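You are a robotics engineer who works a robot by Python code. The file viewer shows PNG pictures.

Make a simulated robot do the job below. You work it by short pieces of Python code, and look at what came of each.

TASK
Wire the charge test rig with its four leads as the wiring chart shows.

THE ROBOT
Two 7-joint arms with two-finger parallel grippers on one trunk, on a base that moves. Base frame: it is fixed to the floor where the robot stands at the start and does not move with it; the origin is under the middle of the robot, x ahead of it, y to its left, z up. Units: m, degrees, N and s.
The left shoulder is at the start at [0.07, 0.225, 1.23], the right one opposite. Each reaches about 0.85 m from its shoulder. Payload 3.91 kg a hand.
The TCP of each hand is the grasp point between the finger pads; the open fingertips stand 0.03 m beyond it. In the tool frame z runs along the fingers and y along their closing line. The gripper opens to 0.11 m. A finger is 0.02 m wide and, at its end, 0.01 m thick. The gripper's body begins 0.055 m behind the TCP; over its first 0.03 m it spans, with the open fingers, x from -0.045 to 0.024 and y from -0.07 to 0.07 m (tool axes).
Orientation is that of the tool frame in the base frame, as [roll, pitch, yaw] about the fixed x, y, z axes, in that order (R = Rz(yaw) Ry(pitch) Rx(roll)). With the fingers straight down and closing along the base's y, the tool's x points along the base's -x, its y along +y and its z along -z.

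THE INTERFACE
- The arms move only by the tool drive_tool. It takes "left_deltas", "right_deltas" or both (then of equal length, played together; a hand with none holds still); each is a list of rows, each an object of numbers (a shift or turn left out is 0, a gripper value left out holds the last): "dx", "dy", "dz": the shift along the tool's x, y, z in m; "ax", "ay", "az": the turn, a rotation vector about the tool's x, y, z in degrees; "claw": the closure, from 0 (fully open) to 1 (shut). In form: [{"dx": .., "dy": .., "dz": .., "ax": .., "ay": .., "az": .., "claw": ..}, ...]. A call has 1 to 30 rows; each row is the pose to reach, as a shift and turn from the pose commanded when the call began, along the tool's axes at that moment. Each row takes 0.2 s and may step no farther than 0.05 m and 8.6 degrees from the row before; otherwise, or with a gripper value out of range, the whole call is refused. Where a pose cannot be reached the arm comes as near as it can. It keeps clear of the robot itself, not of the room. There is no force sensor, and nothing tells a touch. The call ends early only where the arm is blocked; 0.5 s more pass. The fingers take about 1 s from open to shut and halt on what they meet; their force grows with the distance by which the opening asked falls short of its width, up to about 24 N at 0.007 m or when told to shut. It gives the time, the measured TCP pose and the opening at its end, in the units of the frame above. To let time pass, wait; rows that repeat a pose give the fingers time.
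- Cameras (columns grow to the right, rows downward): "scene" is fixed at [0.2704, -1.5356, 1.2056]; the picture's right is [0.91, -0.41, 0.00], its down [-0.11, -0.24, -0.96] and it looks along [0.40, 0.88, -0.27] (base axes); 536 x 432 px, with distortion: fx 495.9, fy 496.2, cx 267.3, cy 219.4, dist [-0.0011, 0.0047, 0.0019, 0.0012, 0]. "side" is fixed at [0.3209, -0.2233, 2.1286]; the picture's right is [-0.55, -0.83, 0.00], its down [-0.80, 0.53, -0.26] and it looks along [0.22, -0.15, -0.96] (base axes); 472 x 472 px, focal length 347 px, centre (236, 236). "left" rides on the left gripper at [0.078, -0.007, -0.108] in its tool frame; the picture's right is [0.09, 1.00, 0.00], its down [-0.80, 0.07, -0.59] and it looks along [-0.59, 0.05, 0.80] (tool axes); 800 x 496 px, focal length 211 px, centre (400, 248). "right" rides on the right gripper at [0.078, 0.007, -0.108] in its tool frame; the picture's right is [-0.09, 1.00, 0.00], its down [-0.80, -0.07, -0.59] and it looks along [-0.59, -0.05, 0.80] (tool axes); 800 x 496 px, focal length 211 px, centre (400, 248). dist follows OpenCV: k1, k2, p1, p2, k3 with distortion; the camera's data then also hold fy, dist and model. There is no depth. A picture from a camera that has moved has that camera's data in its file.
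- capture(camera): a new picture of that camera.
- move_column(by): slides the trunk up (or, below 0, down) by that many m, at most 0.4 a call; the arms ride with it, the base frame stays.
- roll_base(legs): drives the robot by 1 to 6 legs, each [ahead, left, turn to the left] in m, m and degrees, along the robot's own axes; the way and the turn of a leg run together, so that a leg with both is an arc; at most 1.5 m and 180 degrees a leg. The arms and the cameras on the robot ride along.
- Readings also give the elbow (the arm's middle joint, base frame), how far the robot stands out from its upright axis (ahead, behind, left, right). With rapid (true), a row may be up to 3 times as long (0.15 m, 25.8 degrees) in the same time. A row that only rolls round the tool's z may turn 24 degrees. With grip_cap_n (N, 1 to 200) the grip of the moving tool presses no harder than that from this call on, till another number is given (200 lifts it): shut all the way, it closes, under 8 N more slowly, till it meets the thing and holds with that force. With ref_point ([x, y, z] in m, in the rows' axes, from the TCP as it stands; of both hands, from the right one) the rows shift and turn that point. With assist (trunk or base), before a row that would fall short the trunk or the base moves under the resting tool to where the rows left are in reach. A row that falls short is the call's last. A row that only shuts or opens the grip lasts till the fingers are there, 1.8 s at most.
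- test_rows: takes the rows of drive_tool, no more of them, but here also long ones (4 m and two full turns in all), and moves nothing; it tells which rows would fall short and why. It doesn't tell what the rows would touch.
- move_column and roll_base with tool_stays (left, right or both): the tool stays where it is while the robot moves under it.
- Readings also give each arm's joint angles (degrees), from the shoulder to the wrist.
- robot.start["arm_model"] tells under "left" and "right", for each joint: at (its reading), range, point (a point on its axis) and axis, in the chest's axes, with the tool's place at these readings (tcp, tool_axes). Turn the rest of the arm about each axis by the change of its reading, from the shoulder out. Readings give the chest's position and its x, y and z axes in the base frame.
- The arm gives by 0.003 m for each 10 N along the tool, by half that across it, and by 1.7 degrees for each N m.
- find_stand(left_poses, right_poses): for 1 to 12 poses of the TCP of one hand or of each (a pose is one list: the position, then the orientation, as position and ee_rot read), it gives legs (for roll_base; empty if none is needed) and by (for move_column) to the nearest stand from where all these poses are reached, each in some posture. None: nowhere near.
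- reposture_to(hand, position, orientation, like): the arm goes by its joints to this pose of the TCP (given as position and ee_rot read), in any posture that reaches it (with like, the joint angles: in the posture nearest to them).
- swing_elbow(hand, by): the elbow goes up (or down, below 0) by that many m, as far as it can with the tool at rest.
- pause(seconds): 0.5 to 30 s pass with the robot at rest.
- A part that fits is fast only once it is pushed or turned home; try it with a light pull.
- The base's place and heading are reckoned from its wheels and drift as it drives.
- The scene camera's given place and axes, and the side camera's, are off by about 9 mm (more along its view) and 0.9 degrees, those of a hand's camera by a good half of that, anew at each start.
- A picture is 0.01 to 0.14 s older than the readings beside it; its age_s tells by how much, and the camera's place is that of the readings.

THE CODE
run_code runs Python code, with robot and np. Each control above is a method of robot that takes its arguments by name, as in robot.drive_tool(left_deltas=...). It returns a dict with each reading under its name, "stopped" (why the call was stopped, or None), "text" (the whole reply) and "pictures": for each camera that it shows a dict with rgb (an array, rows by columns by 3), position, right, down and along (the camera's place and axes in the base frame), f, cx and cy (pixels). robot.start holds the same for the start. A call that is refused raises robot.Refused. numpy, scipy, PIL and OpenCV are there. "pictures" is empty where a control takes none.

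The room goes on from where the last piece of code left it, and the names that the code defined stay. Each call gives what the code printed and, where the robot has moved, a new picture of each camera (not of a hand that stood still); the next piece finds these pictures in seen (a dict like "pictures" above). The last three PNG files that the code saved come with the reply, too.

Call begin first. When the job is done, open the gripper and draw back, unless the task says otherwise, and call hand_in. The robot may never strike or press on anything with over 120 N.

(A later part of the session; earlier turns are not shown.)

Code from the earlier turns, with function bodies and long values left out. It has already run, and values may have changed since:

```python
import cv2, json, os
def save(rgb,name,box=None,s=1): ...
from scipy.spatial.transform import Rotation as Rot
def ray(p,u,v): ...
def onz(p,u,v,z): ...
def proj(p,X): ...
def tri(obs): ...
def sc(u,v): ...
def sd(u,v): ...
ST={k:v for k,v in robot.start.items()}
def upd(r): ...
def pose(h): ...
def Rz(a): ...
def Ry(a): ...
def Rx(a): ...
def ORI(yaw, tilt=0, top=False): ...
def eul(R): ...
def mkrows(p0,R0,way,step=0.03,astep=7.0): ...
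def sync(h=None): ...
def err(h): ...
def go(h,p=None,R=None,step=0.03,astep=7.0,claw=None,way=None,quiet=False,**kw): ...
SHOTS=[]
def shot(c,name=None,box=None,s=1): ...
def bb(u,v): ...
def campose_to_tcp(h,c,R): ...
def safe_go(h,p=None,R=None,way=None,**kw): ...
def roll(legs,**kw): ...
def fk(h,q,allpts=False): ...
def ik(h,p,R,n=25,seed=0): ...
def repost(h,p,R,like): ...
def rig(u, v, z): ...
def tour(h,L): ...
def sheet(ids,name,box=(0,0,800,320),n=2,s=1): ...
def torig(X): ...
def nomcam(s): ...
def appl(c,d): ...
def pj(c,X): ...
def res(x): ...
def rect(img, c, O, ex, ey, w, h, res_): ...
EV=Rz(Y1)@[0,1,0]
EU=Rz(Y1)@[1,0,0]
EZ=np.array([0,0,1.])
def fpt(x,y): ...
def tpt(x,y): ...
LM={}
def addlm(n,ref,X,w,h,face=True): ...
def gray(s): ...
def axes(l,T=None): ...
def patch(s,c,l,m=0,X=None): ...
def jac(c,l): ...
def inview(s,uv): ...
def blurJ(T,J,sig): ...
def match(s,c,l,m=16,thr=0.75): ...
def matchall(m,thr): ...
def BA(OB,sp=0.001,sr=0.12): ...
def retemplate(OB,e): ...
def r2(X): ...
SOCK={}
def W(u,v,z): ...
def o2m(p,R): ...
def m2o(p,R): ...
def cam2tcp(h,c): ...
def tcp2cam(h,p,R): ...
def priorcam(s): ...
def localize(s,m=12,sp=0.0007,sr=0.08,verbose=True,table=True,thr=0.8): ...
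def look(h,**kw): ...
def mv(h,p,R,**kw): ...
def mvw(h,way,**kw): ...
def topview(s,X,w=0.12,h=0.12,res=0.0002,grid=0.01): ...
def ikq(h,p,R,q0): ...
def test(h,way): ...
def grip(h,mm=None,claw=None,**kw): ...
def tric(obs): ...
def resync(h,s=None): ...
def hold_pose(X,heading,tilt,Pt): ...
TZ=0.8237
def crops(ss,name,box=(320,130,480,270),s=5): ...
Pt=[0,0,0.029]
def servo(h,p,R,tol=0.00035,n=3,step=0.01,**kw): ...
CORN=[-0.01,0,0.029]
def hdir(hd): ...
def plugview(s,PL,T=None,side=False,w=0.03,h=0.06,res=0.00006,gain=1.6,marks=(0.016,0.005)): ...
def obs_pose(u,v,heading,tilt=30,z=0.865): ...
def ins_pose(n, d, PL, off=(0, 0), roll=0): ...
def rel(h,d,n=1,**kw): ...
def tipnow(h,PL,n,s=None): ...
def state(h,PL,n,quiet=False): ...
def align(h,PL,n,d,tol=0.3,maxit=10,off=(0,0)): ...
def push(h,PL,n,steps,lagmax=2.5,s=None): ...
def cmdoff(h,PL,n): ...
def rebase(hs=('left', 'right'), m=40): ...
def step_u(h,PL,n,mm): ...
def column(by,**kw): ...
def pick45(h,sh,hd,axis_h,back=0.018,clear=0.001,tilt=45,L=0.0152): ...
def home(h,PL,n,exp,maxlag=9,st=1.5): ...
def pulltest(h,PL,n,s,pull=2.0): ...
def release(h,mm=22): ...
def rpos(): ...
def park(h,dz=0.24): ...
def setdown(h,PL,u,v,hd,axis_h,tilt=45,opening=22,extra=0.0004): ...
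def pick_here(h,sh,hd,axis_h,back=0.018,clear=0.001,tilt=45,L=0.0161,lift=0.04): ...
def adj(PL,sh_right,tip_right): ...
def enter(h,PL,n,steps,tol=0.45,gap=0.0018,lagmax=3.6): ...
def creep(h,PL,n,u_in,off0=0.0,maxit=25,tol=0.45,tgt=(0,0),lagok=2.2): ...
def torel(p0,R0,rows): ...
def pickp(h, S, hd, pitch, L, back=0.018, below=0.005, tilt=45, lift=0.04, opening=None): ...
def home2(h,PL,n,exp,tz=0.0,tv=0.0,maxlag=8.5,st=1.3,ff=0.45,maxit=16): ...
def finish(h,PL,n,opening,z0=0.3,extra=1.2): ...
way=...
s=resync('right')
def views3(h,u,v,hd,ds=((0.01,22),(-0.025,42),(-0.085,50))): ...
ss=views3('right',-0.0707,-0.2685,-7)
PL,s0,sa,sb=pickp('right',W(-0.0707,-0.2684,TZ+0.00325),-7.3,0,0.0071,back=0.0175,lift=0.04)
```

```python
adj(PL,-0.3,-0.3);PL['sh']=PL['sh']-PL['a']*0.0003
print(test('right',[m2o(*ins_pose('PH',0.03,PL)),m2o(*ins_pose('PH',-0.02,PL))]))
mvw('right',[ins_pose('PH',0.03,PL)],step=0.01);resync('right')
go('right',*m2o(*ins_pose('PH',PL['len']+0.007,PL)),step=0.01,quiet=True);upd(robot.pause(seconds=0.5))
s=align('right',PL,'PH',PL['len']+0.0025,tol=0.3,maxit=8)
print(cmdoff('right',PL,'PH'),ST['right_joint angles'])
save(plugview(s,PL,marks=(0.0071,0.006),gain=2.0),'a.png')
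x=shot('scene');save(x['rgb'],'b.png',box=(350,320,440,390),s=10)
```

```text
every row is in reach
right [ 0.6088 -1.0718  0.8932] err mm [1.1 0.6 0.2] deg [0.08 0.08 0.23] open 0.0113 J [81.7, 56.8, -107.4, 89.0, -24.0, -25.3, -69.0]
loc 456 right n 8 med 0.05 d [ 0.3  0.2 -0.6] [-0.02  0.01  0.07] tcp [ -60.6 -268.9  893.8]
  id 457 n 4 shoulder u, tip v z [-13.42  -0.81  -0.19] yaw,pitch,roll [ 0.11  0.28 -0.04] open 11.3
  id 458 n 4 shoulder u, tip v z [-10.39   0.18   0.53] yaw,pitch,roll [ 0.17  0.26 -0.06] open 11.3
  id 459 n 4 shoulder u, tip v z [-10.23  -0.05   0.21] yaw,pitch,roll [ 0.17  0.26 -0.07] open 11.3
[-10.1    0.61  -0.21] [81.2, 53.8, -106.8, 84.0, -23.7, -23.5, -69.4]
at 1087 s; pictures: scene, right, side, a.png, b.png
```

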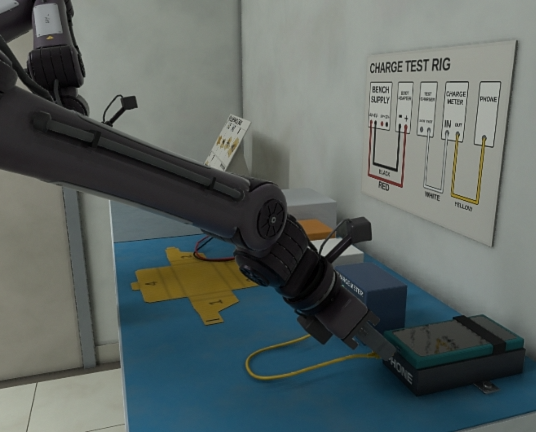

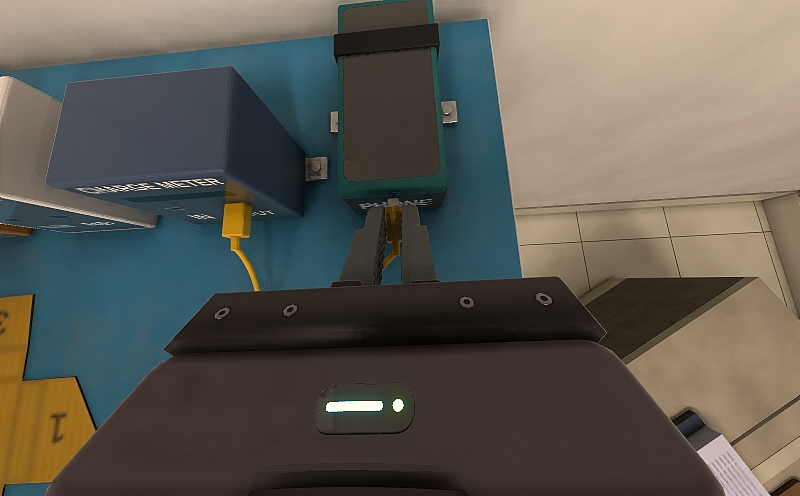

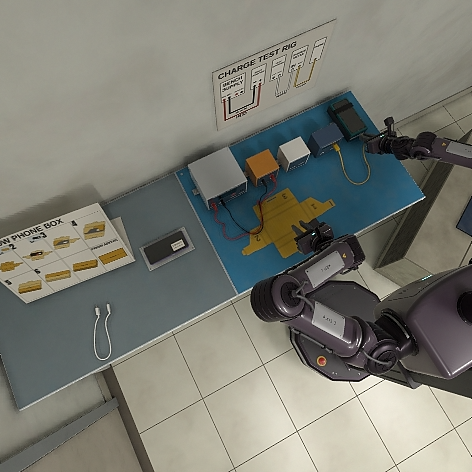

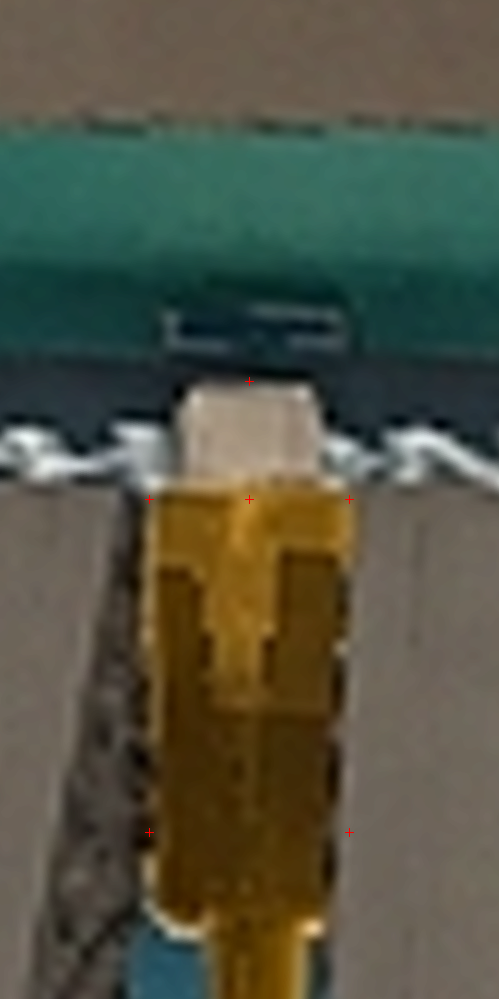

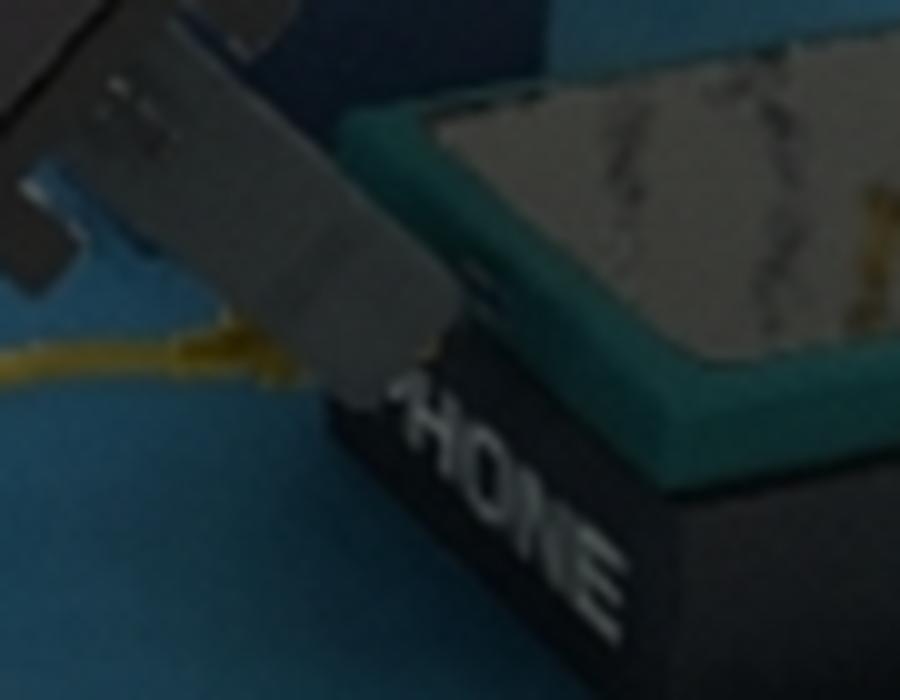

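```python
s=look('right',table=False)
print([(n,np.round(r[0]-pj(s['c'],l['X'])[0],2),round(r[1],2) if len(r)>1 and np.isscalar(r[1]) else None) for n,l in LM.items() for r in [match(s,s['c'],l,6,0.6)] if r])
s2=look('right',table=True)
print(r2(LM['PH']['X']),r2(SOCK['PH']))
ims=[]
for x in (SHOTS[450],SHOTS[455],SHOTS[456],s):
    im=rect(x['rgb'],x['c'],SOCK['PH'],-EV,-EZ,500,400,0.00005)[0];im=np.clip(im*2.0,0,255).astype(np.uint8).copy()
    cv2.drawMarker(im,(250,200),(255,0,0),cv2.MARKER_CROSS,15,1);ims.append(im)
save(np.vstack([np.hstack(ims[:2]),np.hstack(ims[2:])]),'a.png')
```

```text
loc 461 right n 4 med 0.05 d [ 0.7  0.3 -0.8] [ 0.01  0.02 -0.02] tcp [ -40.8 -269.6  893. ]
[('CHA', array([-0.03,  0.01]), np.float32(0.95)), ('RGE', array([0.08, 0.01]), np.float32(0.97)), ('METER', array([-0.03, -0.04]), np.float32(0.97)), ('tPHO', array([-0.05,  0.03]), np.float32(0.88)), ('tNE', array([ 0.41, -0.06]), np.float32(0.63))]
loc 462 right n 4 med 0.05 d [ 0.7  0.2 -0.7] [ 0.01  0.01 -0.02] tcp [ -40.8 -269.6  893. ]
[   0.4284 -269.0561  868.1474] [   0.4284 -269.068   867.9393]
at 1087 s; pictures: a.png
```

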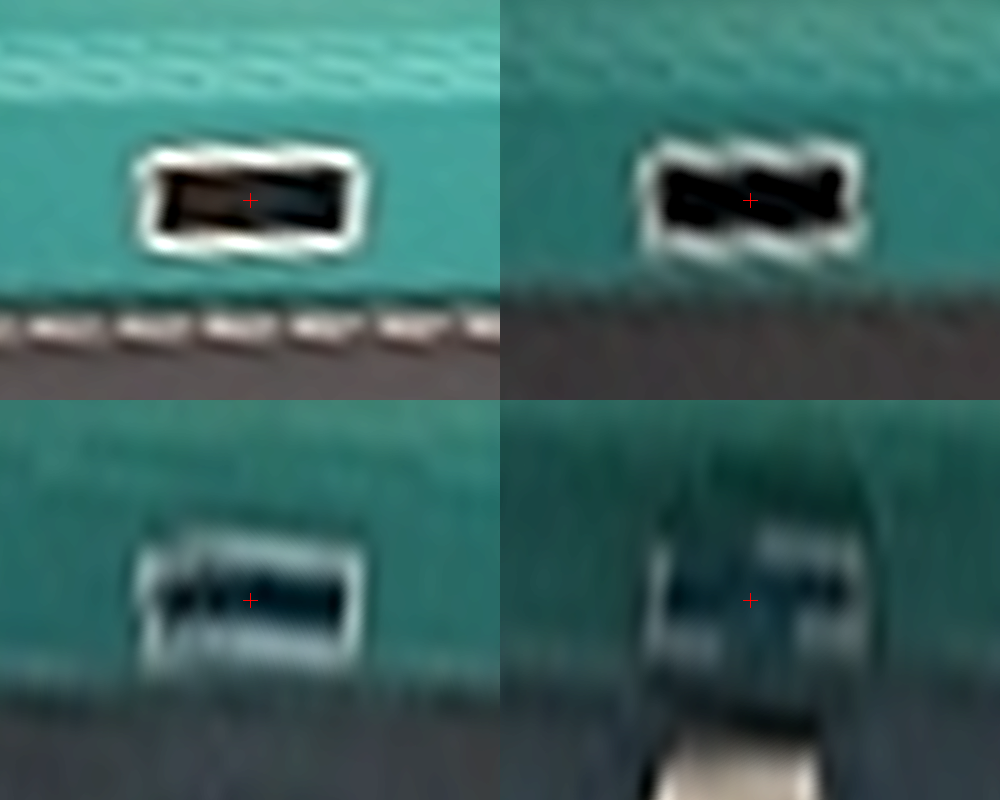

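```python
def creep(h,PL,n,u_in,off0=0.0,maxit=25,tol=0.45,tgt=(0,0),lagok=2.2,st=1.2):
    out=[]
    for k in range(maxit):
        s=state(h,PL,n);out.append(s)
        if s['n']<3: print('few landmarks');break
        if s['e'][0]>u_in: print('entered');return out,True
        lag=cmdoff(h,PL,n)[0]-s['e'][0]-off0;e=np.array(tgt)-s['e'][1:];big=np.abs(e).max()
        fw=(st if big<tol else 0.5) if lag<lagok else (0.7 if (big<0.25 and lag<3.5) else min(0,lagok-0.3-lag))
        if big>1.0 and fw>0: fw=0
        c=np.clip(e*0.7,-0.8,0.8)*(np.abs(e)>0.12)
        print('      lag',round(lag,2),'-> step',round(fw,2),c.round(2))
        r=rel(h,np.r_[fw,c]/1000,step=0.002);upd(robot.pause(seconds=0.5))
        if r['stopped']: break
    return out,False
s=state('right',PL,'PH');off0=cmdoff('right',PL,'PH')[0]-s['e'][0]
out,ok=creep('right',PL,'PH',-4.3,off0=off0,maxit=10,tgt=(-0.25,0))
print(cmdoff('right',PL,'PH'))
save(np.hstack([plugview(x,PL,marks=(0.0071,0.006),gain=2.0) for x in (out[len(out)//2],out[-1])]),'a.png')
```

```text
id 463 n 4 shoulder u, tip v z [-10.23  -0.05   0.21] yaw,pitch,roll [ 0.17  0.27 -0.06] open 11.3
  id 464 n 4 shoulder u, tip v z [-10.23  -0.05   0.21] yaw,pitch,roll [ 0.17  0.27 -0.06] open 11.3
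      lag 0.0 -> step 1.2 [-0.14 -0.15]
  id 465 n 4 shoulder u, tip v z [-8.56  0.15 -0.28] yaw,pitch,roll [ 0.15  0.28 -0.05] open 11.3
      lag -0.47 -> step 1.2 [-0.28  0.2 ]
  id 466 n 3 shoulder u, tip v z [-7.43 -0.31  0.24] yaw,pitch,roll [ 0.14  0.4  -0.07] open 11.3
      lag -0.4 -> step 1.2 [ 0.   -0.17]
  id 467 n 3 shoulder u, tip v z [-6.68 -0.24  0.21] yaw,pitch,roll [ 0.12  0.47 -0.07] open 11.2
      lag 0.05 -> step 1.2 [-0.   -0.15]
  id 468 n 3 shoulder u, tip v z [-5.69  0.03  0.23] yaw,pitch,roll [ 0.19  0.38 -0.05] open 11.2
      lag 0.26 -> step 1.2 [-0.2  -0.16]
  id 469 n 3 shoulder u, tip v z [-5.66  0.1   0.11] yaw,pitch,roll [0.27 0.29 0.02] open 11.2
      lag 1.43 -> step 1.2 [-0.25 -0.  ]
  id 470 n 3 shoulder u, tip v z [-5.03  0.28 -0.02] yaw,pitch,roll [ 0.21  0.24 -0.01] open 11.2
      lag 2.0 -> step 0.5 [-0.37  0.  ]
  id 471 n 3 shoulder u, tip v z [-5.    0.36 -0.11] yaw,pitch,roll [0.31 0.17 0.03] open 11.2
      lag 2.47 -> step -0.57 [-0.43  0.  ]
  id 472 n 3 shoulder u, tip v z [-4.79  0.43 -0.21] yaw,pitch,roll [0.45 0.2  0.11] open 11.2
      lag 1.69 -> step 0.5 [-0.48  0.15]
  id 473 n 3 shoulder u, tip v z [-4.88  0.33 -0.06] yaw,pitch,roll [0.5  0.12 0.1 ] open 11.2
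      lag 2.28 -> step -0.38 [-0.4  0. ]
[-2.85 -1.94 -0.48]
at 1096 s; pictures: scene, right, side, a.png
```

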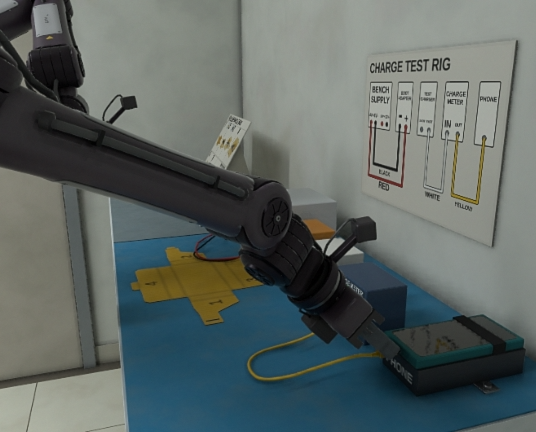

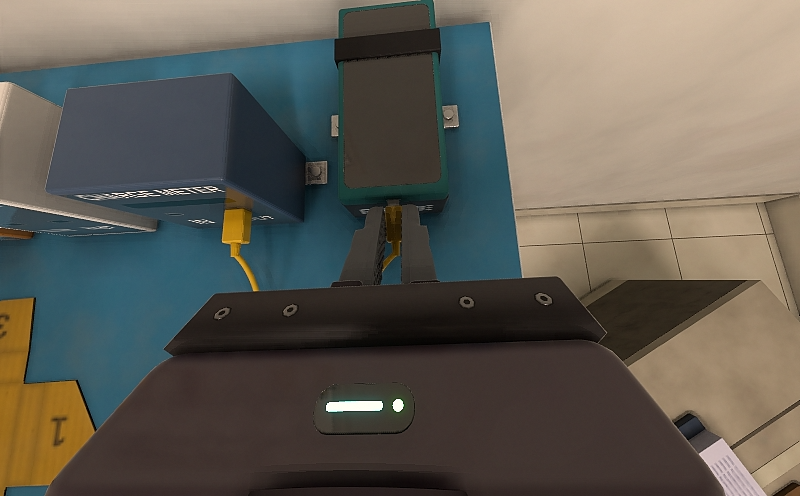

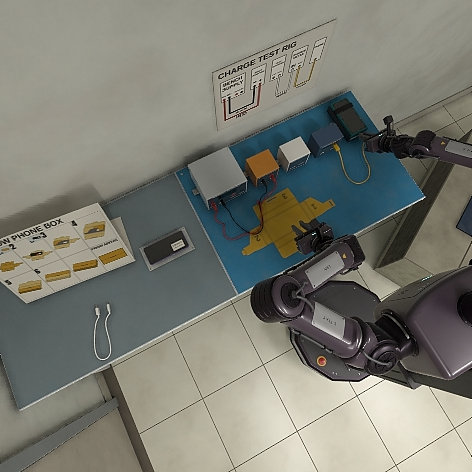

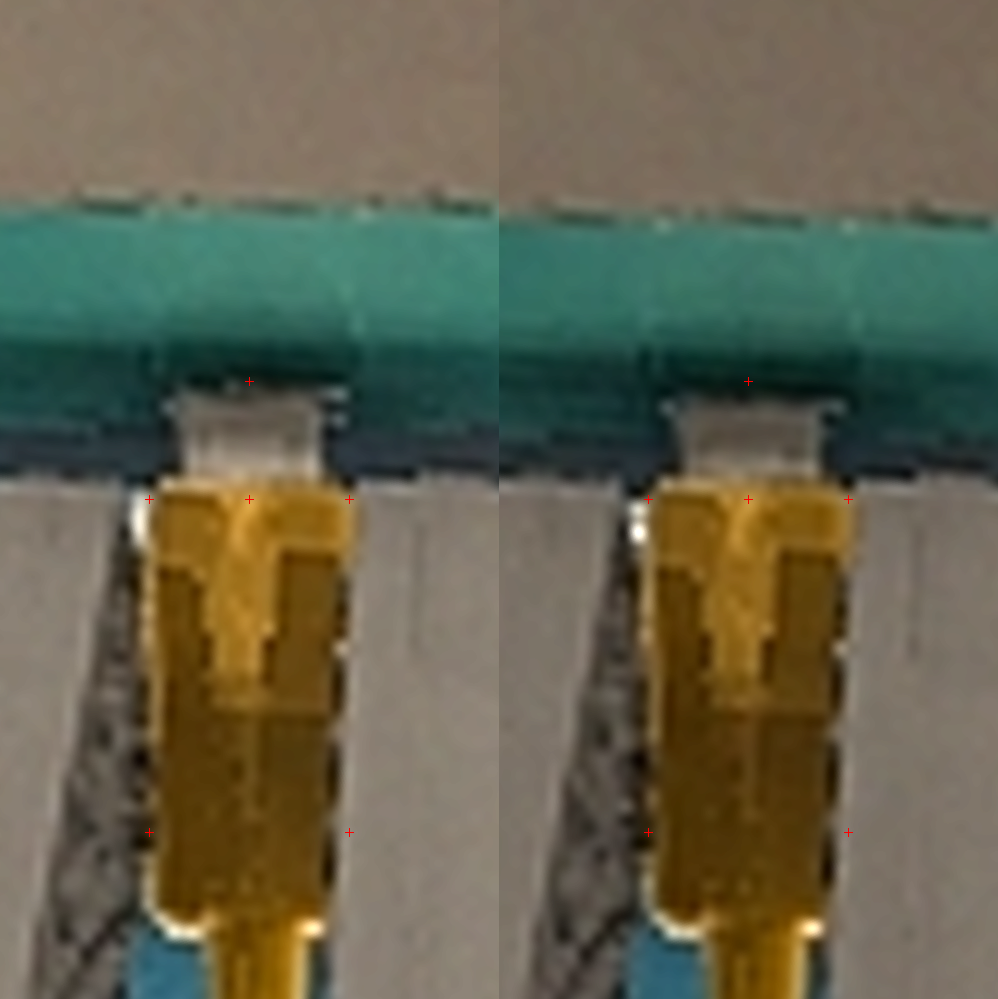

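```python
rel('right',(0,0.0022,0.0005),step=0.003);upd(robot.pause(seconds=0.5));s=state('right',PL,'PH');print(cmdoff('right',PL,'PH'))
out,ok=home2('right',PL,'PH',0.0,tz=0.1,tv=0.3,maxlag=7.5,st=1.2)
save(np.hstack([plugview(x,PL,marks=(0.0071,0.006),gain=2.0) for x in (out[len(out)//2],out[-1])]),'a.png')
```

```text
id 474 n 3 shoulder u, tip v z [-5.    0.14  0.14] yaw,pitch,roll [0.34 0.15 0.01] open 11.2
[-2.85  0.26  0.02]
  id 476 n 3 shoulder u, tip v z [-4.34  0.39 -0.18] yaw,pitch,roll [ 0.25 -0.02  0.  ] open 11.2
      cmd [-1.65  0.34 -0.01] lag 2.69
  id 477 n 3 shoulder u, tip v z [-3.89  0.55 -0.4 ] yaw,pitch,roll [0.29 0.01 0.01] open 11.2
      cmd [-0.45  0.3   0.4 ] lag 3.44
  id 478 n 3 shoulder u, tip v z [-3.5   0.23 -0.14] yaw,pitch,roll [ 0.42 -0.26 -0.02] open 11.2
      cmd [0.75 0.17 1.03] lag 4.25
  id 479 n 3 shoulder u, tip v z [-3.27  0.31 -0.22] yaw,pitch,roll [ 0.46 -0.33 -0.02] open 11.2
      cmd [1.95 0.21 1.54] lag 5.22
  id 480 n 3 shoulder u, tip v z [-3.09  0.3  -0.22] yaw,pitch,roll [ 0.34 -0.53 -0.1 ] open 11.2
      cmd [3.15 0.2  2.17] lag 6.24
  id 481 n 1 shoulder u, tip v z [ 0.63 -0.56  0.23] yaw,pitch,roll [ 0.28 -0.35 -0.11] open 11.2
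      cmd [4.35 0.2  2.82] lag 3.72
  id 482 n 3 shoulder u, tip v z [ 0.33 -0.04 -0.08] yaw,pitch,roll [ 0.3  -0.32 -0.14] open 11.2
      cmd [5.55 0.5  1.84] lag 5.22
hard stop
at 1104 s; pictures: scene, right, side, a.png
```

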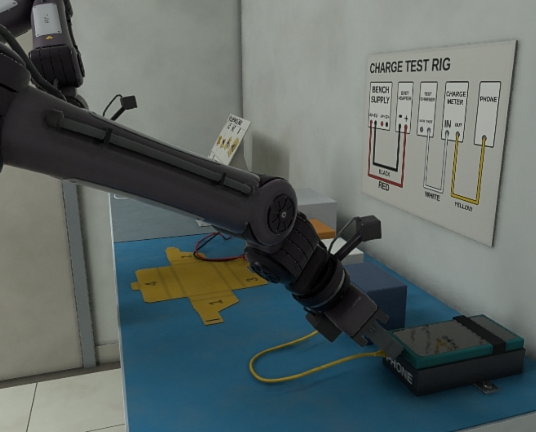

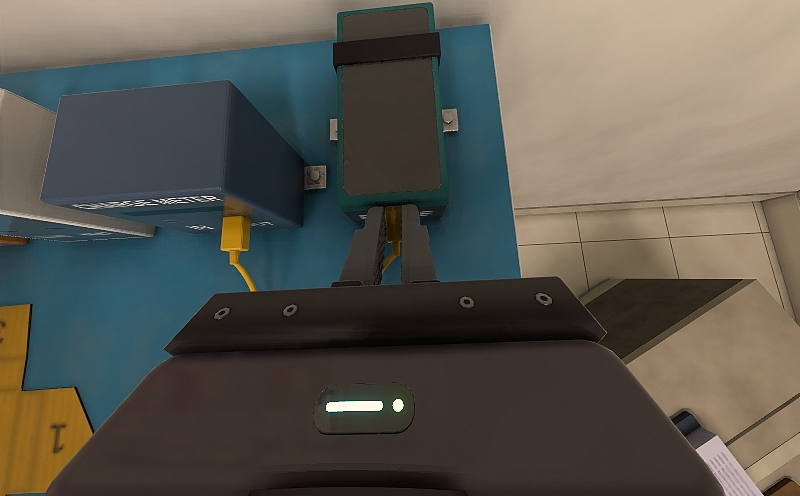

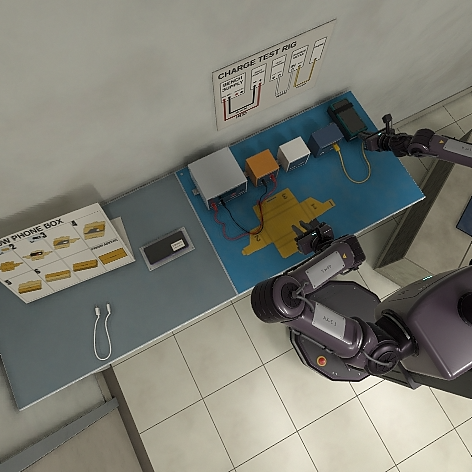

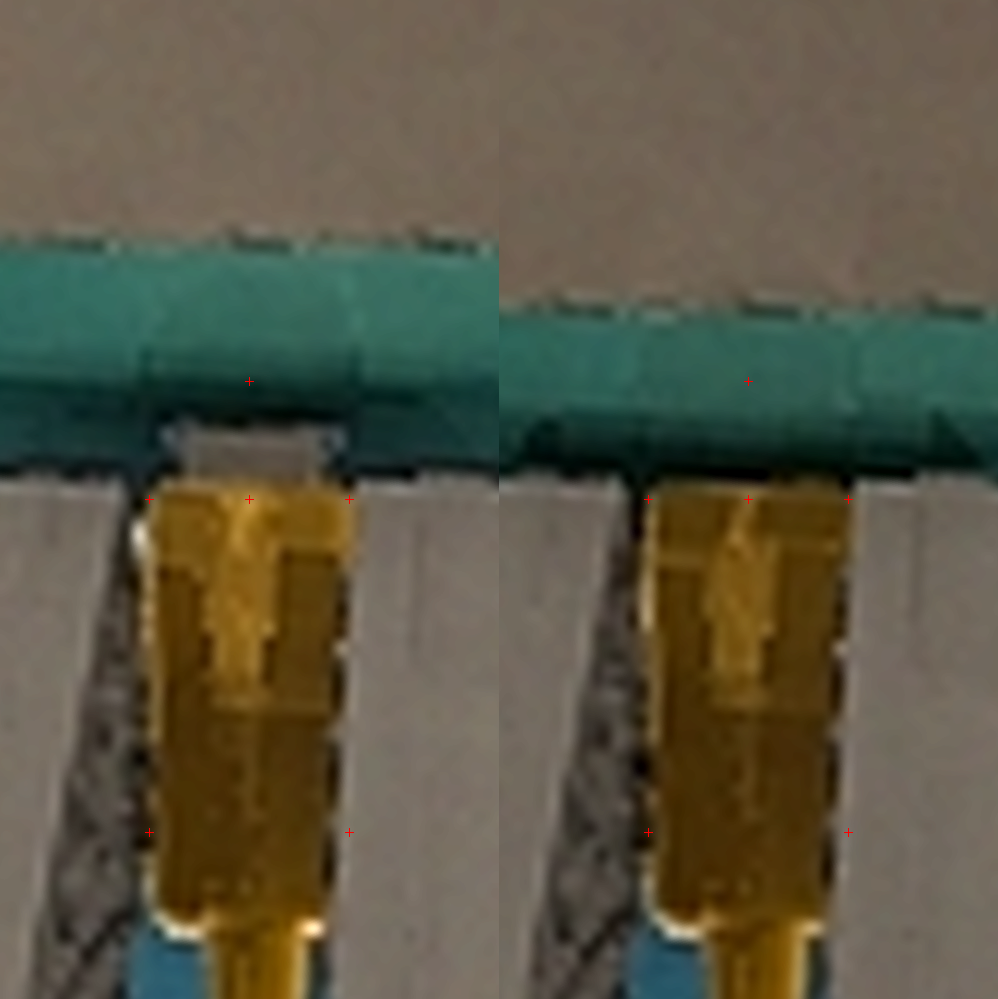

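```python
s=finish('right',PL,'PH',24,z0=-0.2)
if s is not None:
    mvw('right',[hold_pose(W(-0.10,-0.22,TZ+0.09),0,40,Pt)],step=0.015);s=resync('right')
    save(s['rgb'],'a.png',box=(230,40,530,240),s=4)
```

```text
id 483 n 3 shoulder u, tip v z [ 0.29 -0.08 -0.05] yaw,pitch,roll [ 0.3  -0.53 -0.16] open 11.2
  id 484 n 3 shoulder u, tip v z [ 0.3  -0.11  0.04] yaw,pitch,roll [ 0.16  0.18 -0.04] open 11.2
  id 485 n 3 shoulder u, tip v z [ 0.22  0.   -0.06] yaw,pitch,roll [ 0.04  0.3  -0.03] open 11.2
     cmd [ 0.3  0.5 -0.2]
  id 486 n 3 shoulder u, tip v z [ 0.26  0.03 -0.03] yaw,pitch,roll [-0.03  0.44 -0.09] open 11.2
     cmd [-1.7  0.5 -0.2]
  id 487 n 3 shoulder u, tip v z [ 0.32  0.08 -0.06] yaw,pitch,roll [ 0.02  0.09 -0.13] open 11.2
     cmd [ 0.8  0.5 -0.2]
moved under pull -0.04 final 0.02
grip right 24.3 None
loc 488 right n 3 med 0.06 d [ 0.1  0.4 -0.1] [-0.01  0.   -0.04] tcp [ -28.8 -268.4  892.7]
right [ 0.6281 -1.0748  0.9326] err mm [ 0.8 -0.8 -0.1] deg [ 0.01 -0.05 -0.02] open 0.0243 J [84.6, 55.9, -103.8, 87.3, -30.4, -23.8, -67.9]
loc 489 right n 1 med 9.0 d [0. 0. 0.] [0. 0. 0.] tcp [ -40.7 -268.9  932.5]
right [ 0.5575 -1.0152  0.9352] err mm [ 0.9  0.5 -0.7] deg [ 0.04 -0.31  0.03] open 0.0243 J [87.0, 59.7, -103.7, 104.6, -41.6, -31.9, -56.3]
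loc 490 right n 15 med 0.06 d [ 0.3  0.2 -1.1] [-0.04  0.04 -0.01] tcp [-118.6 -220.3  936.5]
at 1113 s; pictures: scene, right, side, a.png
```

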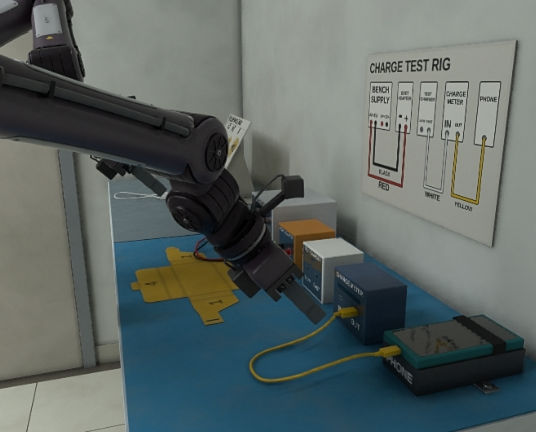

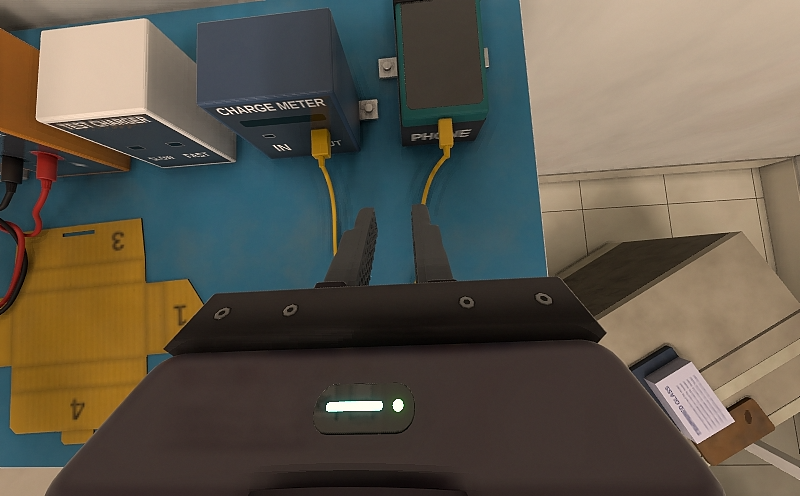

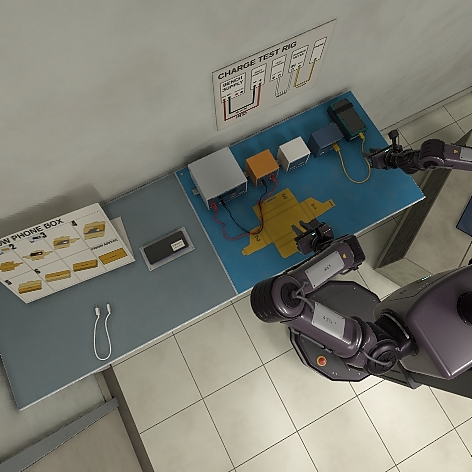

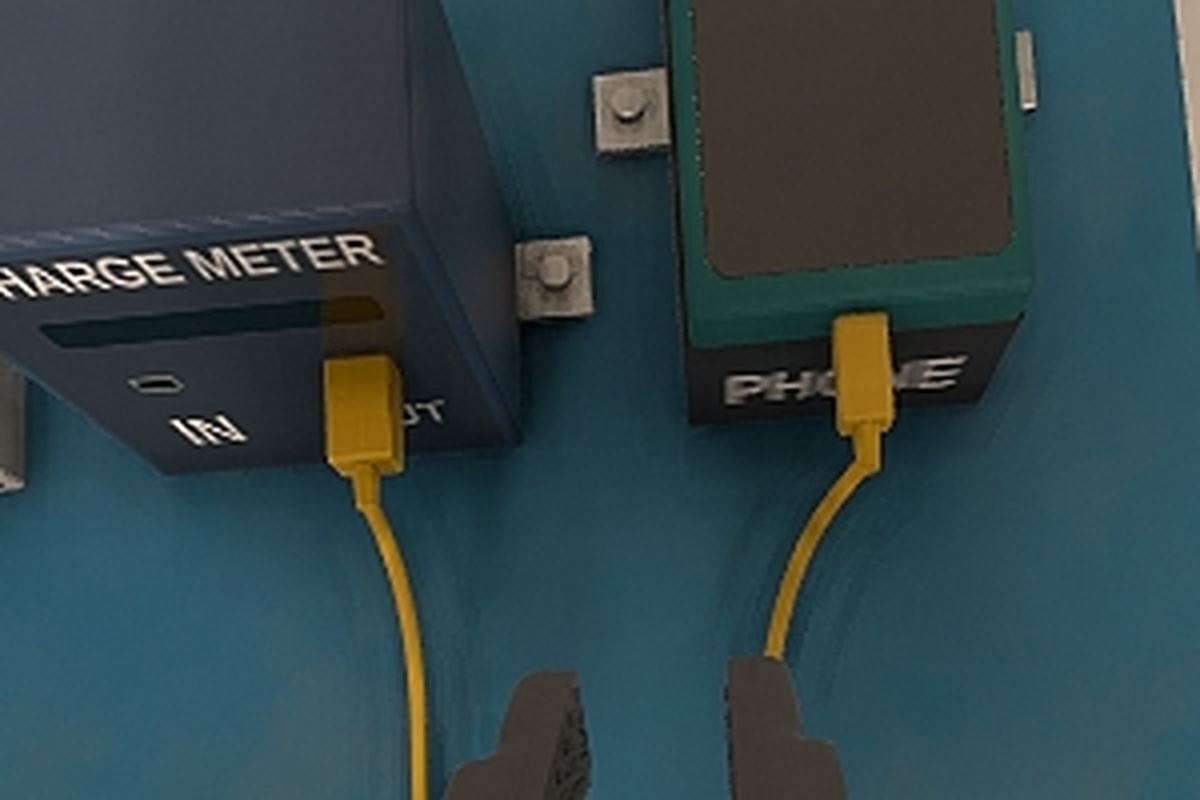

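```python
mvw('right',[hold_pose(W(-0.25,-0.22,TZ+0.2),10,45,Pt)],step=0.02)
mvw('left',[hold_pose(W(-0.25,0.25,TZ+0.2),0,35,Pt)],step=0.02)
roll([[0,0.62,0]]);print(rpos())
mvw('right',[hold_pose(W(-0.19,0.3,TZ+0.15),0,45,Pt)],step=0.02)
rebase(('right',));rebase(('right',),m=12)
grip('left',50)
mvw('left',[hold_pose(W(-0.20,0.953,TZ+0.04),-9,20,Pt)],step=0.02);s=look('left')
save(topview(s,W(-0.18,0.94,TZ+0.016),0.12,0.10,0.00012),'a.png')
```

```text
right [ 0.4063 -0.9982  1.0442] err mm [ 0.4  0.9 -0. ] deg [-0.14 -0.01 -0.08] open 0.0243 J [95.2, 91.1, -94.2, 142.2, -54.1, -27.7, -57.4]
left [ 0.4709 -0.5307  1.0511] err mm [-1.4 -0.5  3.6] deg [-0.32  0.04 -0.17] open 0.0198 J [128.9, 60.9, -122.8, 137.4, -67.0, -19.7, -18.7]
None [0.0762, -0.0698, -7.7] [0.5528, 0.0798, 1.0498] [0.4834, -0.3873, 1.0431]
[-0.7144  0.6542  1.2388]
right [ 0.535  -0.4879  0.9946] err mm [0.4 0.2 0.4] deg [-0.22 -0.07  0.05] open 0.0243 J [86.9, 90.8, -98.4, 123.9, -38.1, -27.3, -70.7]
loc 491 right n 20 med 0.05 d [ 5.9  0.7 -1. ] [-0.05 -0.1  -0.17] tcp [-212.   295.   995.2]
rebase yaw 0.18 shift at rig [-0.8 -5.   0. ]
loc 492 right n 20 med 0.06 d [ 0.  -0.1 -0.6] [-0.03 -0.08  0.01] tcp [-212.1  294.9  995.2]
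rebase yaw 0.0 shift at rig [-0. -0.  0.]
grip left 49.7 None
left [0.6259 0.1654 0.8904] err mm [-0.5 -0.4 -0.6] deg [-0.03 -0.1  -0.25] open 0.0497 J [100.9, 64.1, -122.8, 106.0, -49.0, -11.8, -61.1]
loc 493 left n 0 med 9.0 d [0. 0. 0.] [0. 0. 0.] tcp [-210.4  955.   890.2]
at 1127 s; pictures: scene, right, left, side, a.png
```

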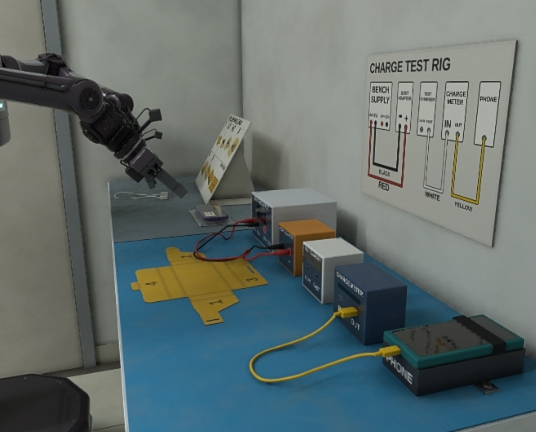

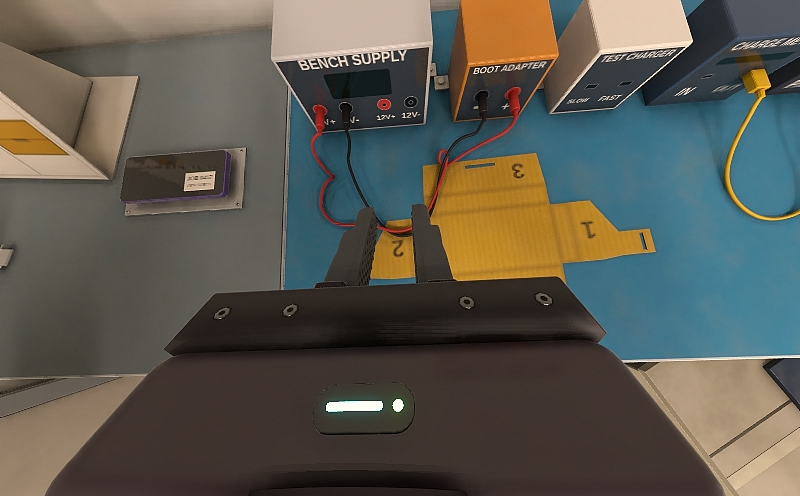

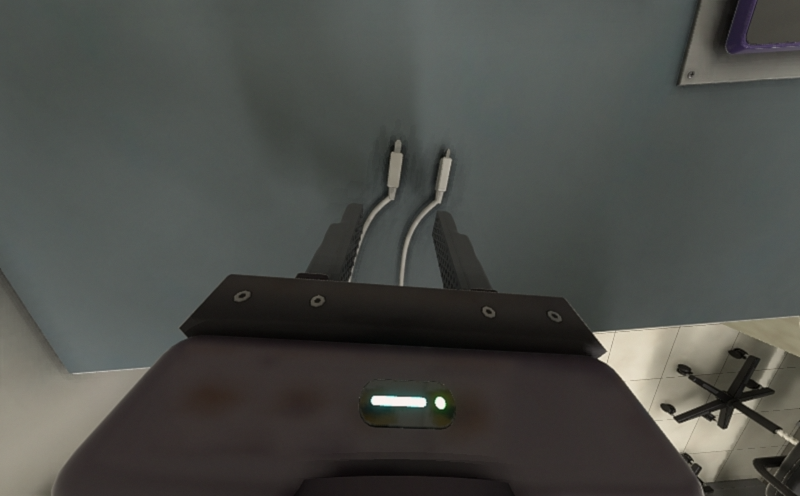

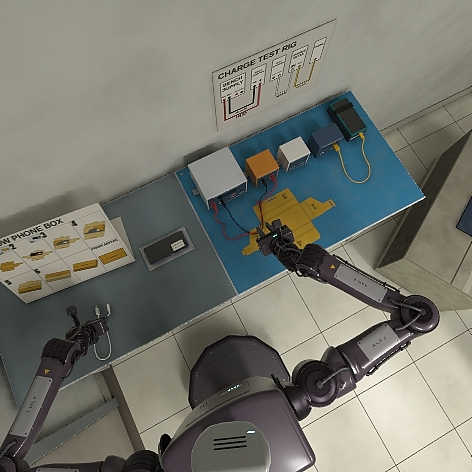

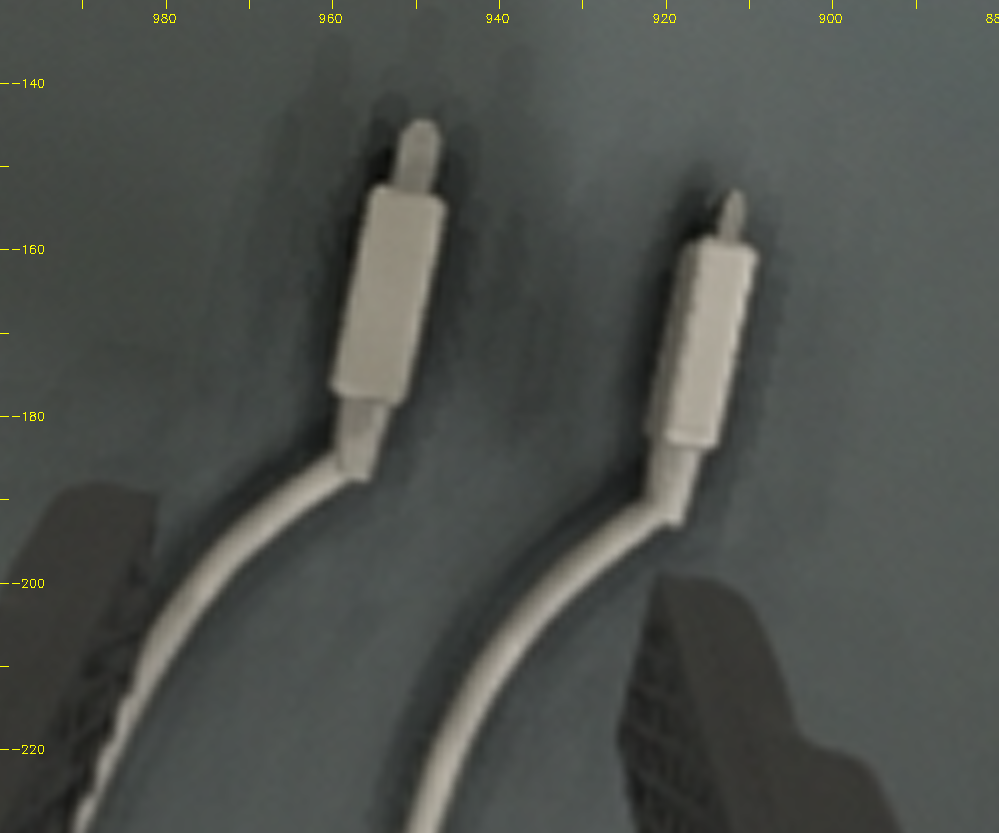

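```python
C0=W(-0.1657,0.9532,TZ);hd=-11;lat=hdir(hd+90)
mvw('left',[hold_pose(C0+lat*0.016+EZ*0.035,hd,0,Pt)],step=0.012)
s=servo('left',*hold_pose(C0+lat*0.016+EZ*0.012,hd,0,Pt),n=1)
mvw('left',[hold_pose(C0+lat*0.034+EZ*0.012,hd,0,Pt)],step=0.003);s1=look('left')
mvw('left',[hold_pose(C0+lat*0.025+EZ*0.04,hd,0,Pt)],step=0.01);s2=look('left')
save(np.hstack([topview(x,W(-0.17,0.96,TZ+0.008),0.08,0.09,0.00015) for x in (s,s1,s2)]),'a.png')
```

```text
left [0.6754 0.1731 0.8864] err mm [ 0.4 -0.6 -1.3] deg [-0.28  0.1  -0.05] open 0.0497 J [98.4, 42.0, -122.4, 74.7, -65.3, 13.0, -67.2]
 servo 494 n 0 err uvz [ 0.72 -1.2  -0.82] [-0.15  0.03  0.02]
left [0.6811 0.1917 0.8654] err mm [0.3 1.  0.7] deg [-0.22 -0.03 -0.05] open 0.0497 J [95.7, 41.9, -123.3, 70.8, -62.8, 13.5, -70.1]
loc 495 left n 0 med 9.0 d [0. 0. 0.] [0. 0. 0.] tcp [-159.   987.1  865.4]
left [0.6772 0.1836 0.8931] err mm [-0.7  1.4  0.4] deg [-0.22 -0.03 -0.05] open 0.0497 J [98.9, 43.1, -122.1, 74.5, -66.1, 13.1, -68.7]
loc 496 left n 0 med 9.0 d [0. 0. 0.] [0. 0. 0.] tcp [-161.8  979.1  892.8]
at 1132 s; pictures: scene, left, side, a.png
```

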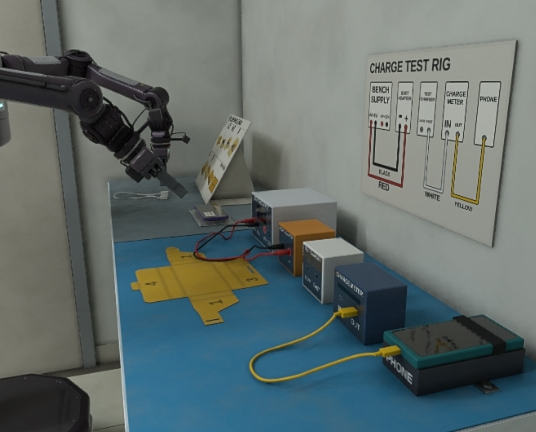

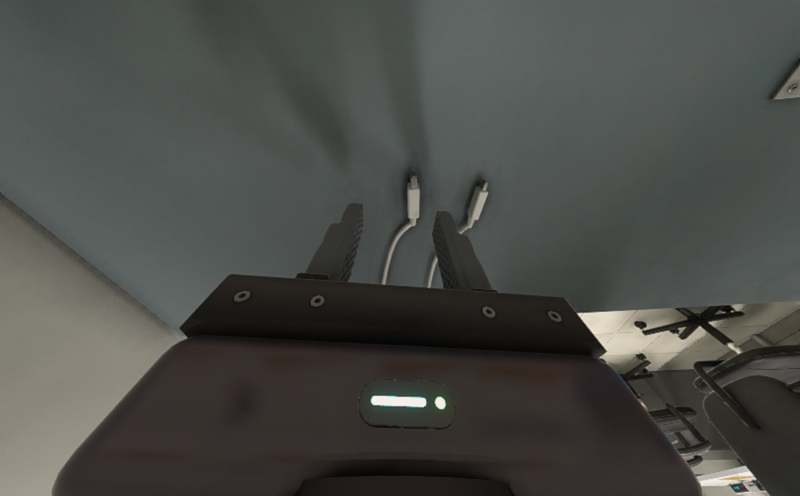

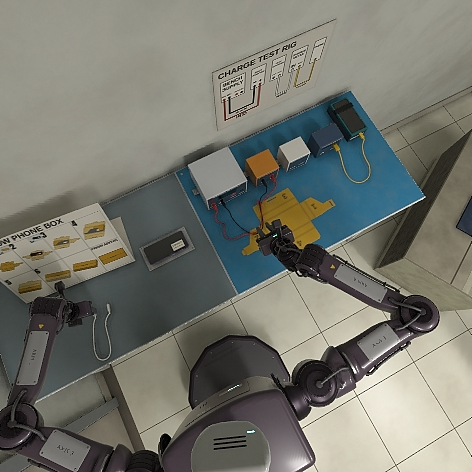

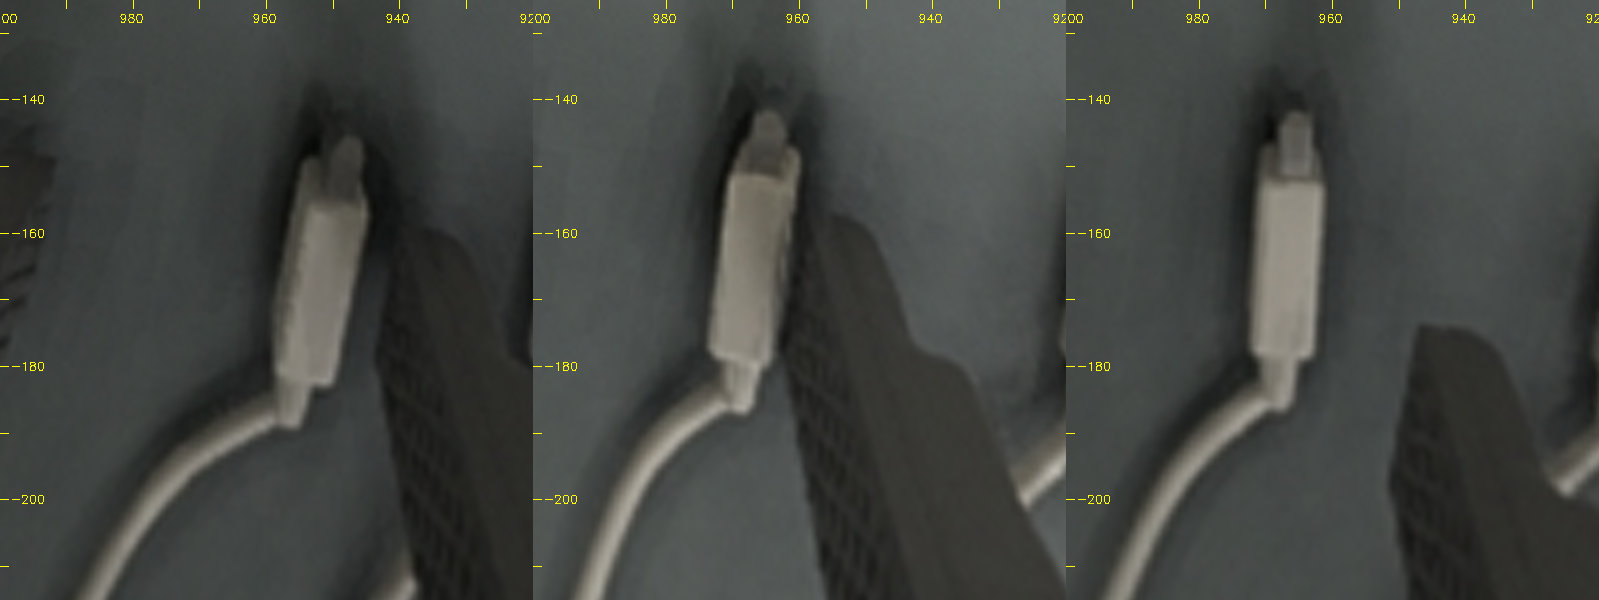

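```python
def rolled(p,R,piv,ax,ang):
    Q=Rot.from_rotvec(ax*np.radians(ang)).as_matrix();return piv+Q@(p-piv),Q@R
grip('left',26)
C0=W(-0.1617,0.9667,TZ);hd=-3;lat=hdir(hd+90)
s=servo('left',*hold_pose(C0+EZ*0.022,hd,0,Pt),n=1)
im0=topview(s,C0+EZ*0.016,0.05,0.06,0.0001)
p,R=hold_pose(C0+EZ*0.0105,hd,0,Pt);piv=C0+lat*0.0043
way=[rolled(p+EZ*0.0,R,piv,hdir(hd),-a) for a in (10,20,30,42)]
print(test('left',[m2o(p,R)]+[m2o(*w) for w in way]));print(r2(way[-1][0]),r2(way[-1][0]+way[-1][1]@[0,0.07,-0.055]),r2(way[-1][0]+way[-1][1]@[0,-0.07,-0.055]))
save(im0,'a.png')
```

```text
grip left 25.8 None
 servo 497 n 0 err uvz [-1.42  0.25  0.01] [-0.03  0.25 -0.19]
every row is in reach
[-160.2949  994.1993  855.9315] [-161.0715  979.0011  943.6436] [-155.7625 1082.9059  849.9653]
at 1134 s; pictures: scene, left, side, a.png
```

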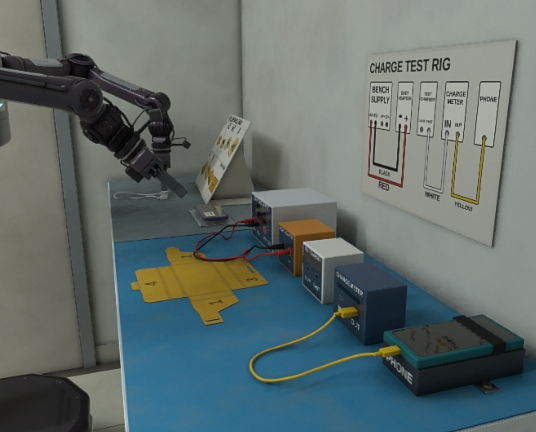

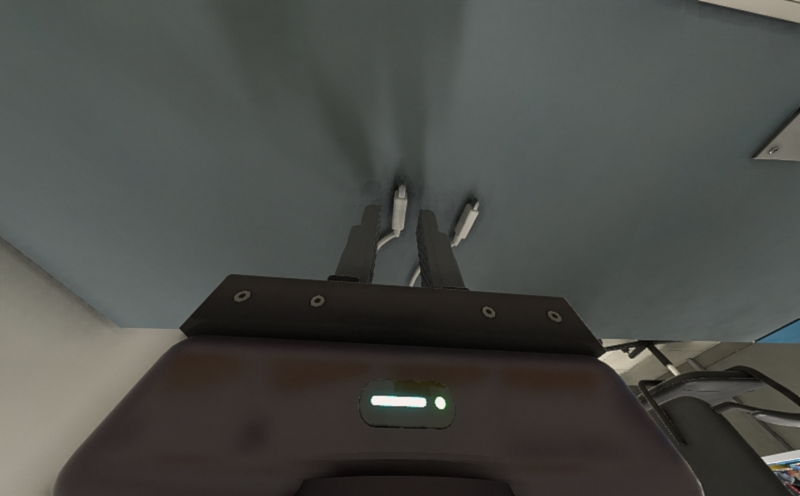

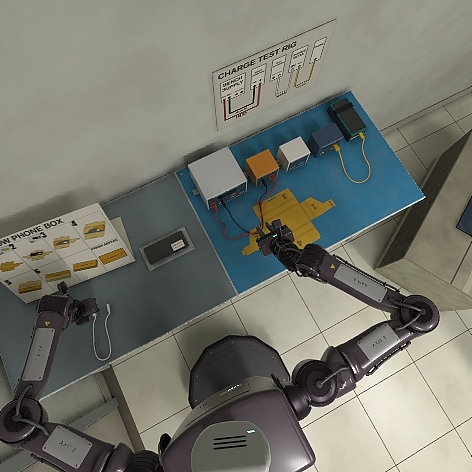

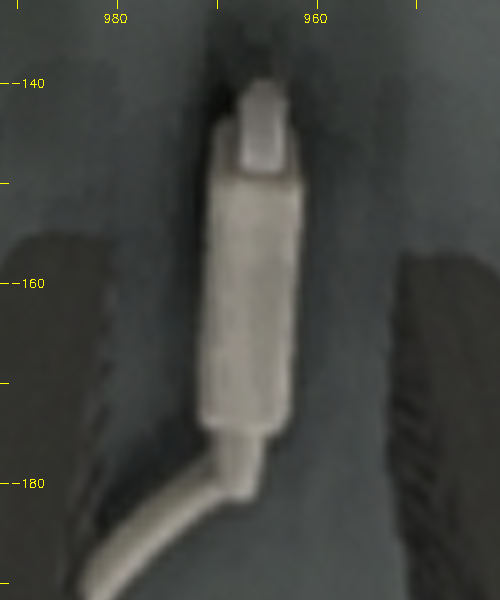

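```python
s=servo('left',p,R,n=1)
grip('left',claw=1.0);upd(robot.pause(seconds=0.5));s0=resync('left');p,R=s0['T']
way=[rolled(p,R,piv,hdir(hd),-a) for a in (10,20,30,43)];way=[(q+EZ*0.0015,Q) for q,Q in way]
mvw('left',way,step=0.01,astep=4);s1=resync('left')
p1,R1=s1['T'];print(r2(p1+R1@Pt))
grip('left',12.5)
mvw('left',[(p1+lat*0.016+EZ*0.002,R1),(p1+lat*0.03+EZ*0.03,R1)],step=0.004);s2=look('left')
mvw('left',[hold_pose(C0+lat*0.01+EZ*0.04-EU*0.02,hd,15,Pt)],step=0.012);s3=look('left')
save(np.hstack([topview(x,W(-0.17,0.975,TZ+0.008),0.08,0.09,0.00015) for x in (s1,s2,s3)]),'a.png')
```

```text
servo 498 n 0 err uvz [-0.08 -0.71 -0.53] [ 0.31 -0.5   0.25]
grip left 7.8 None
loc 499 left n 0 med 9.0 d [0. 0. 0.] [0. 0. 0.] tcp [-161.9  966.2  862.3]
left [0.6816 0.1985 0.8579] err mm [1.  0.5 1.2] deg [ 0.1  -0.05 -0.05] open 0.0078 J [81.6, 42.7, -119.2, 42.9, -53.4, 63.0, -80.8]
loc 500 left n 0 med 9.0 d [0. 0. 0.] [0. 0. 0.] tcp [-159.6  995.   857.6]
[-160.604   975.2282  836.432 ]
grip left 12.8 None
left [0.6874 0.2284 0.8879] err mm [ 0.2 -0.2  0.3] deg [-0.11 -0.03 -0.06] open 0.0128 J [86.5, 43.0, -126.3, 40.8, -54.6, 69.3, -82.5]
loc 501 left n 0 med 9.0 d [0. 0. 0.] [0. 0. 0.] tcp [-157.7 1025.3  887.9]
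left [0.65   0.1835 0.8934] err mm [-0.4 -1.8  1.7] deg [ 0.3   0.04 -0.17] open 0.0128 J [96.8, 60.0, -115.6, 96.5, -57.5, -7.2, -58.0]
loc 502 left n 0 med 9.0 d [0. 0. 0.] [0. 0. 0.] tcp [-188.6  975.4  893. ]
at 1146 s; pictures: scene, left, side, a.png
```

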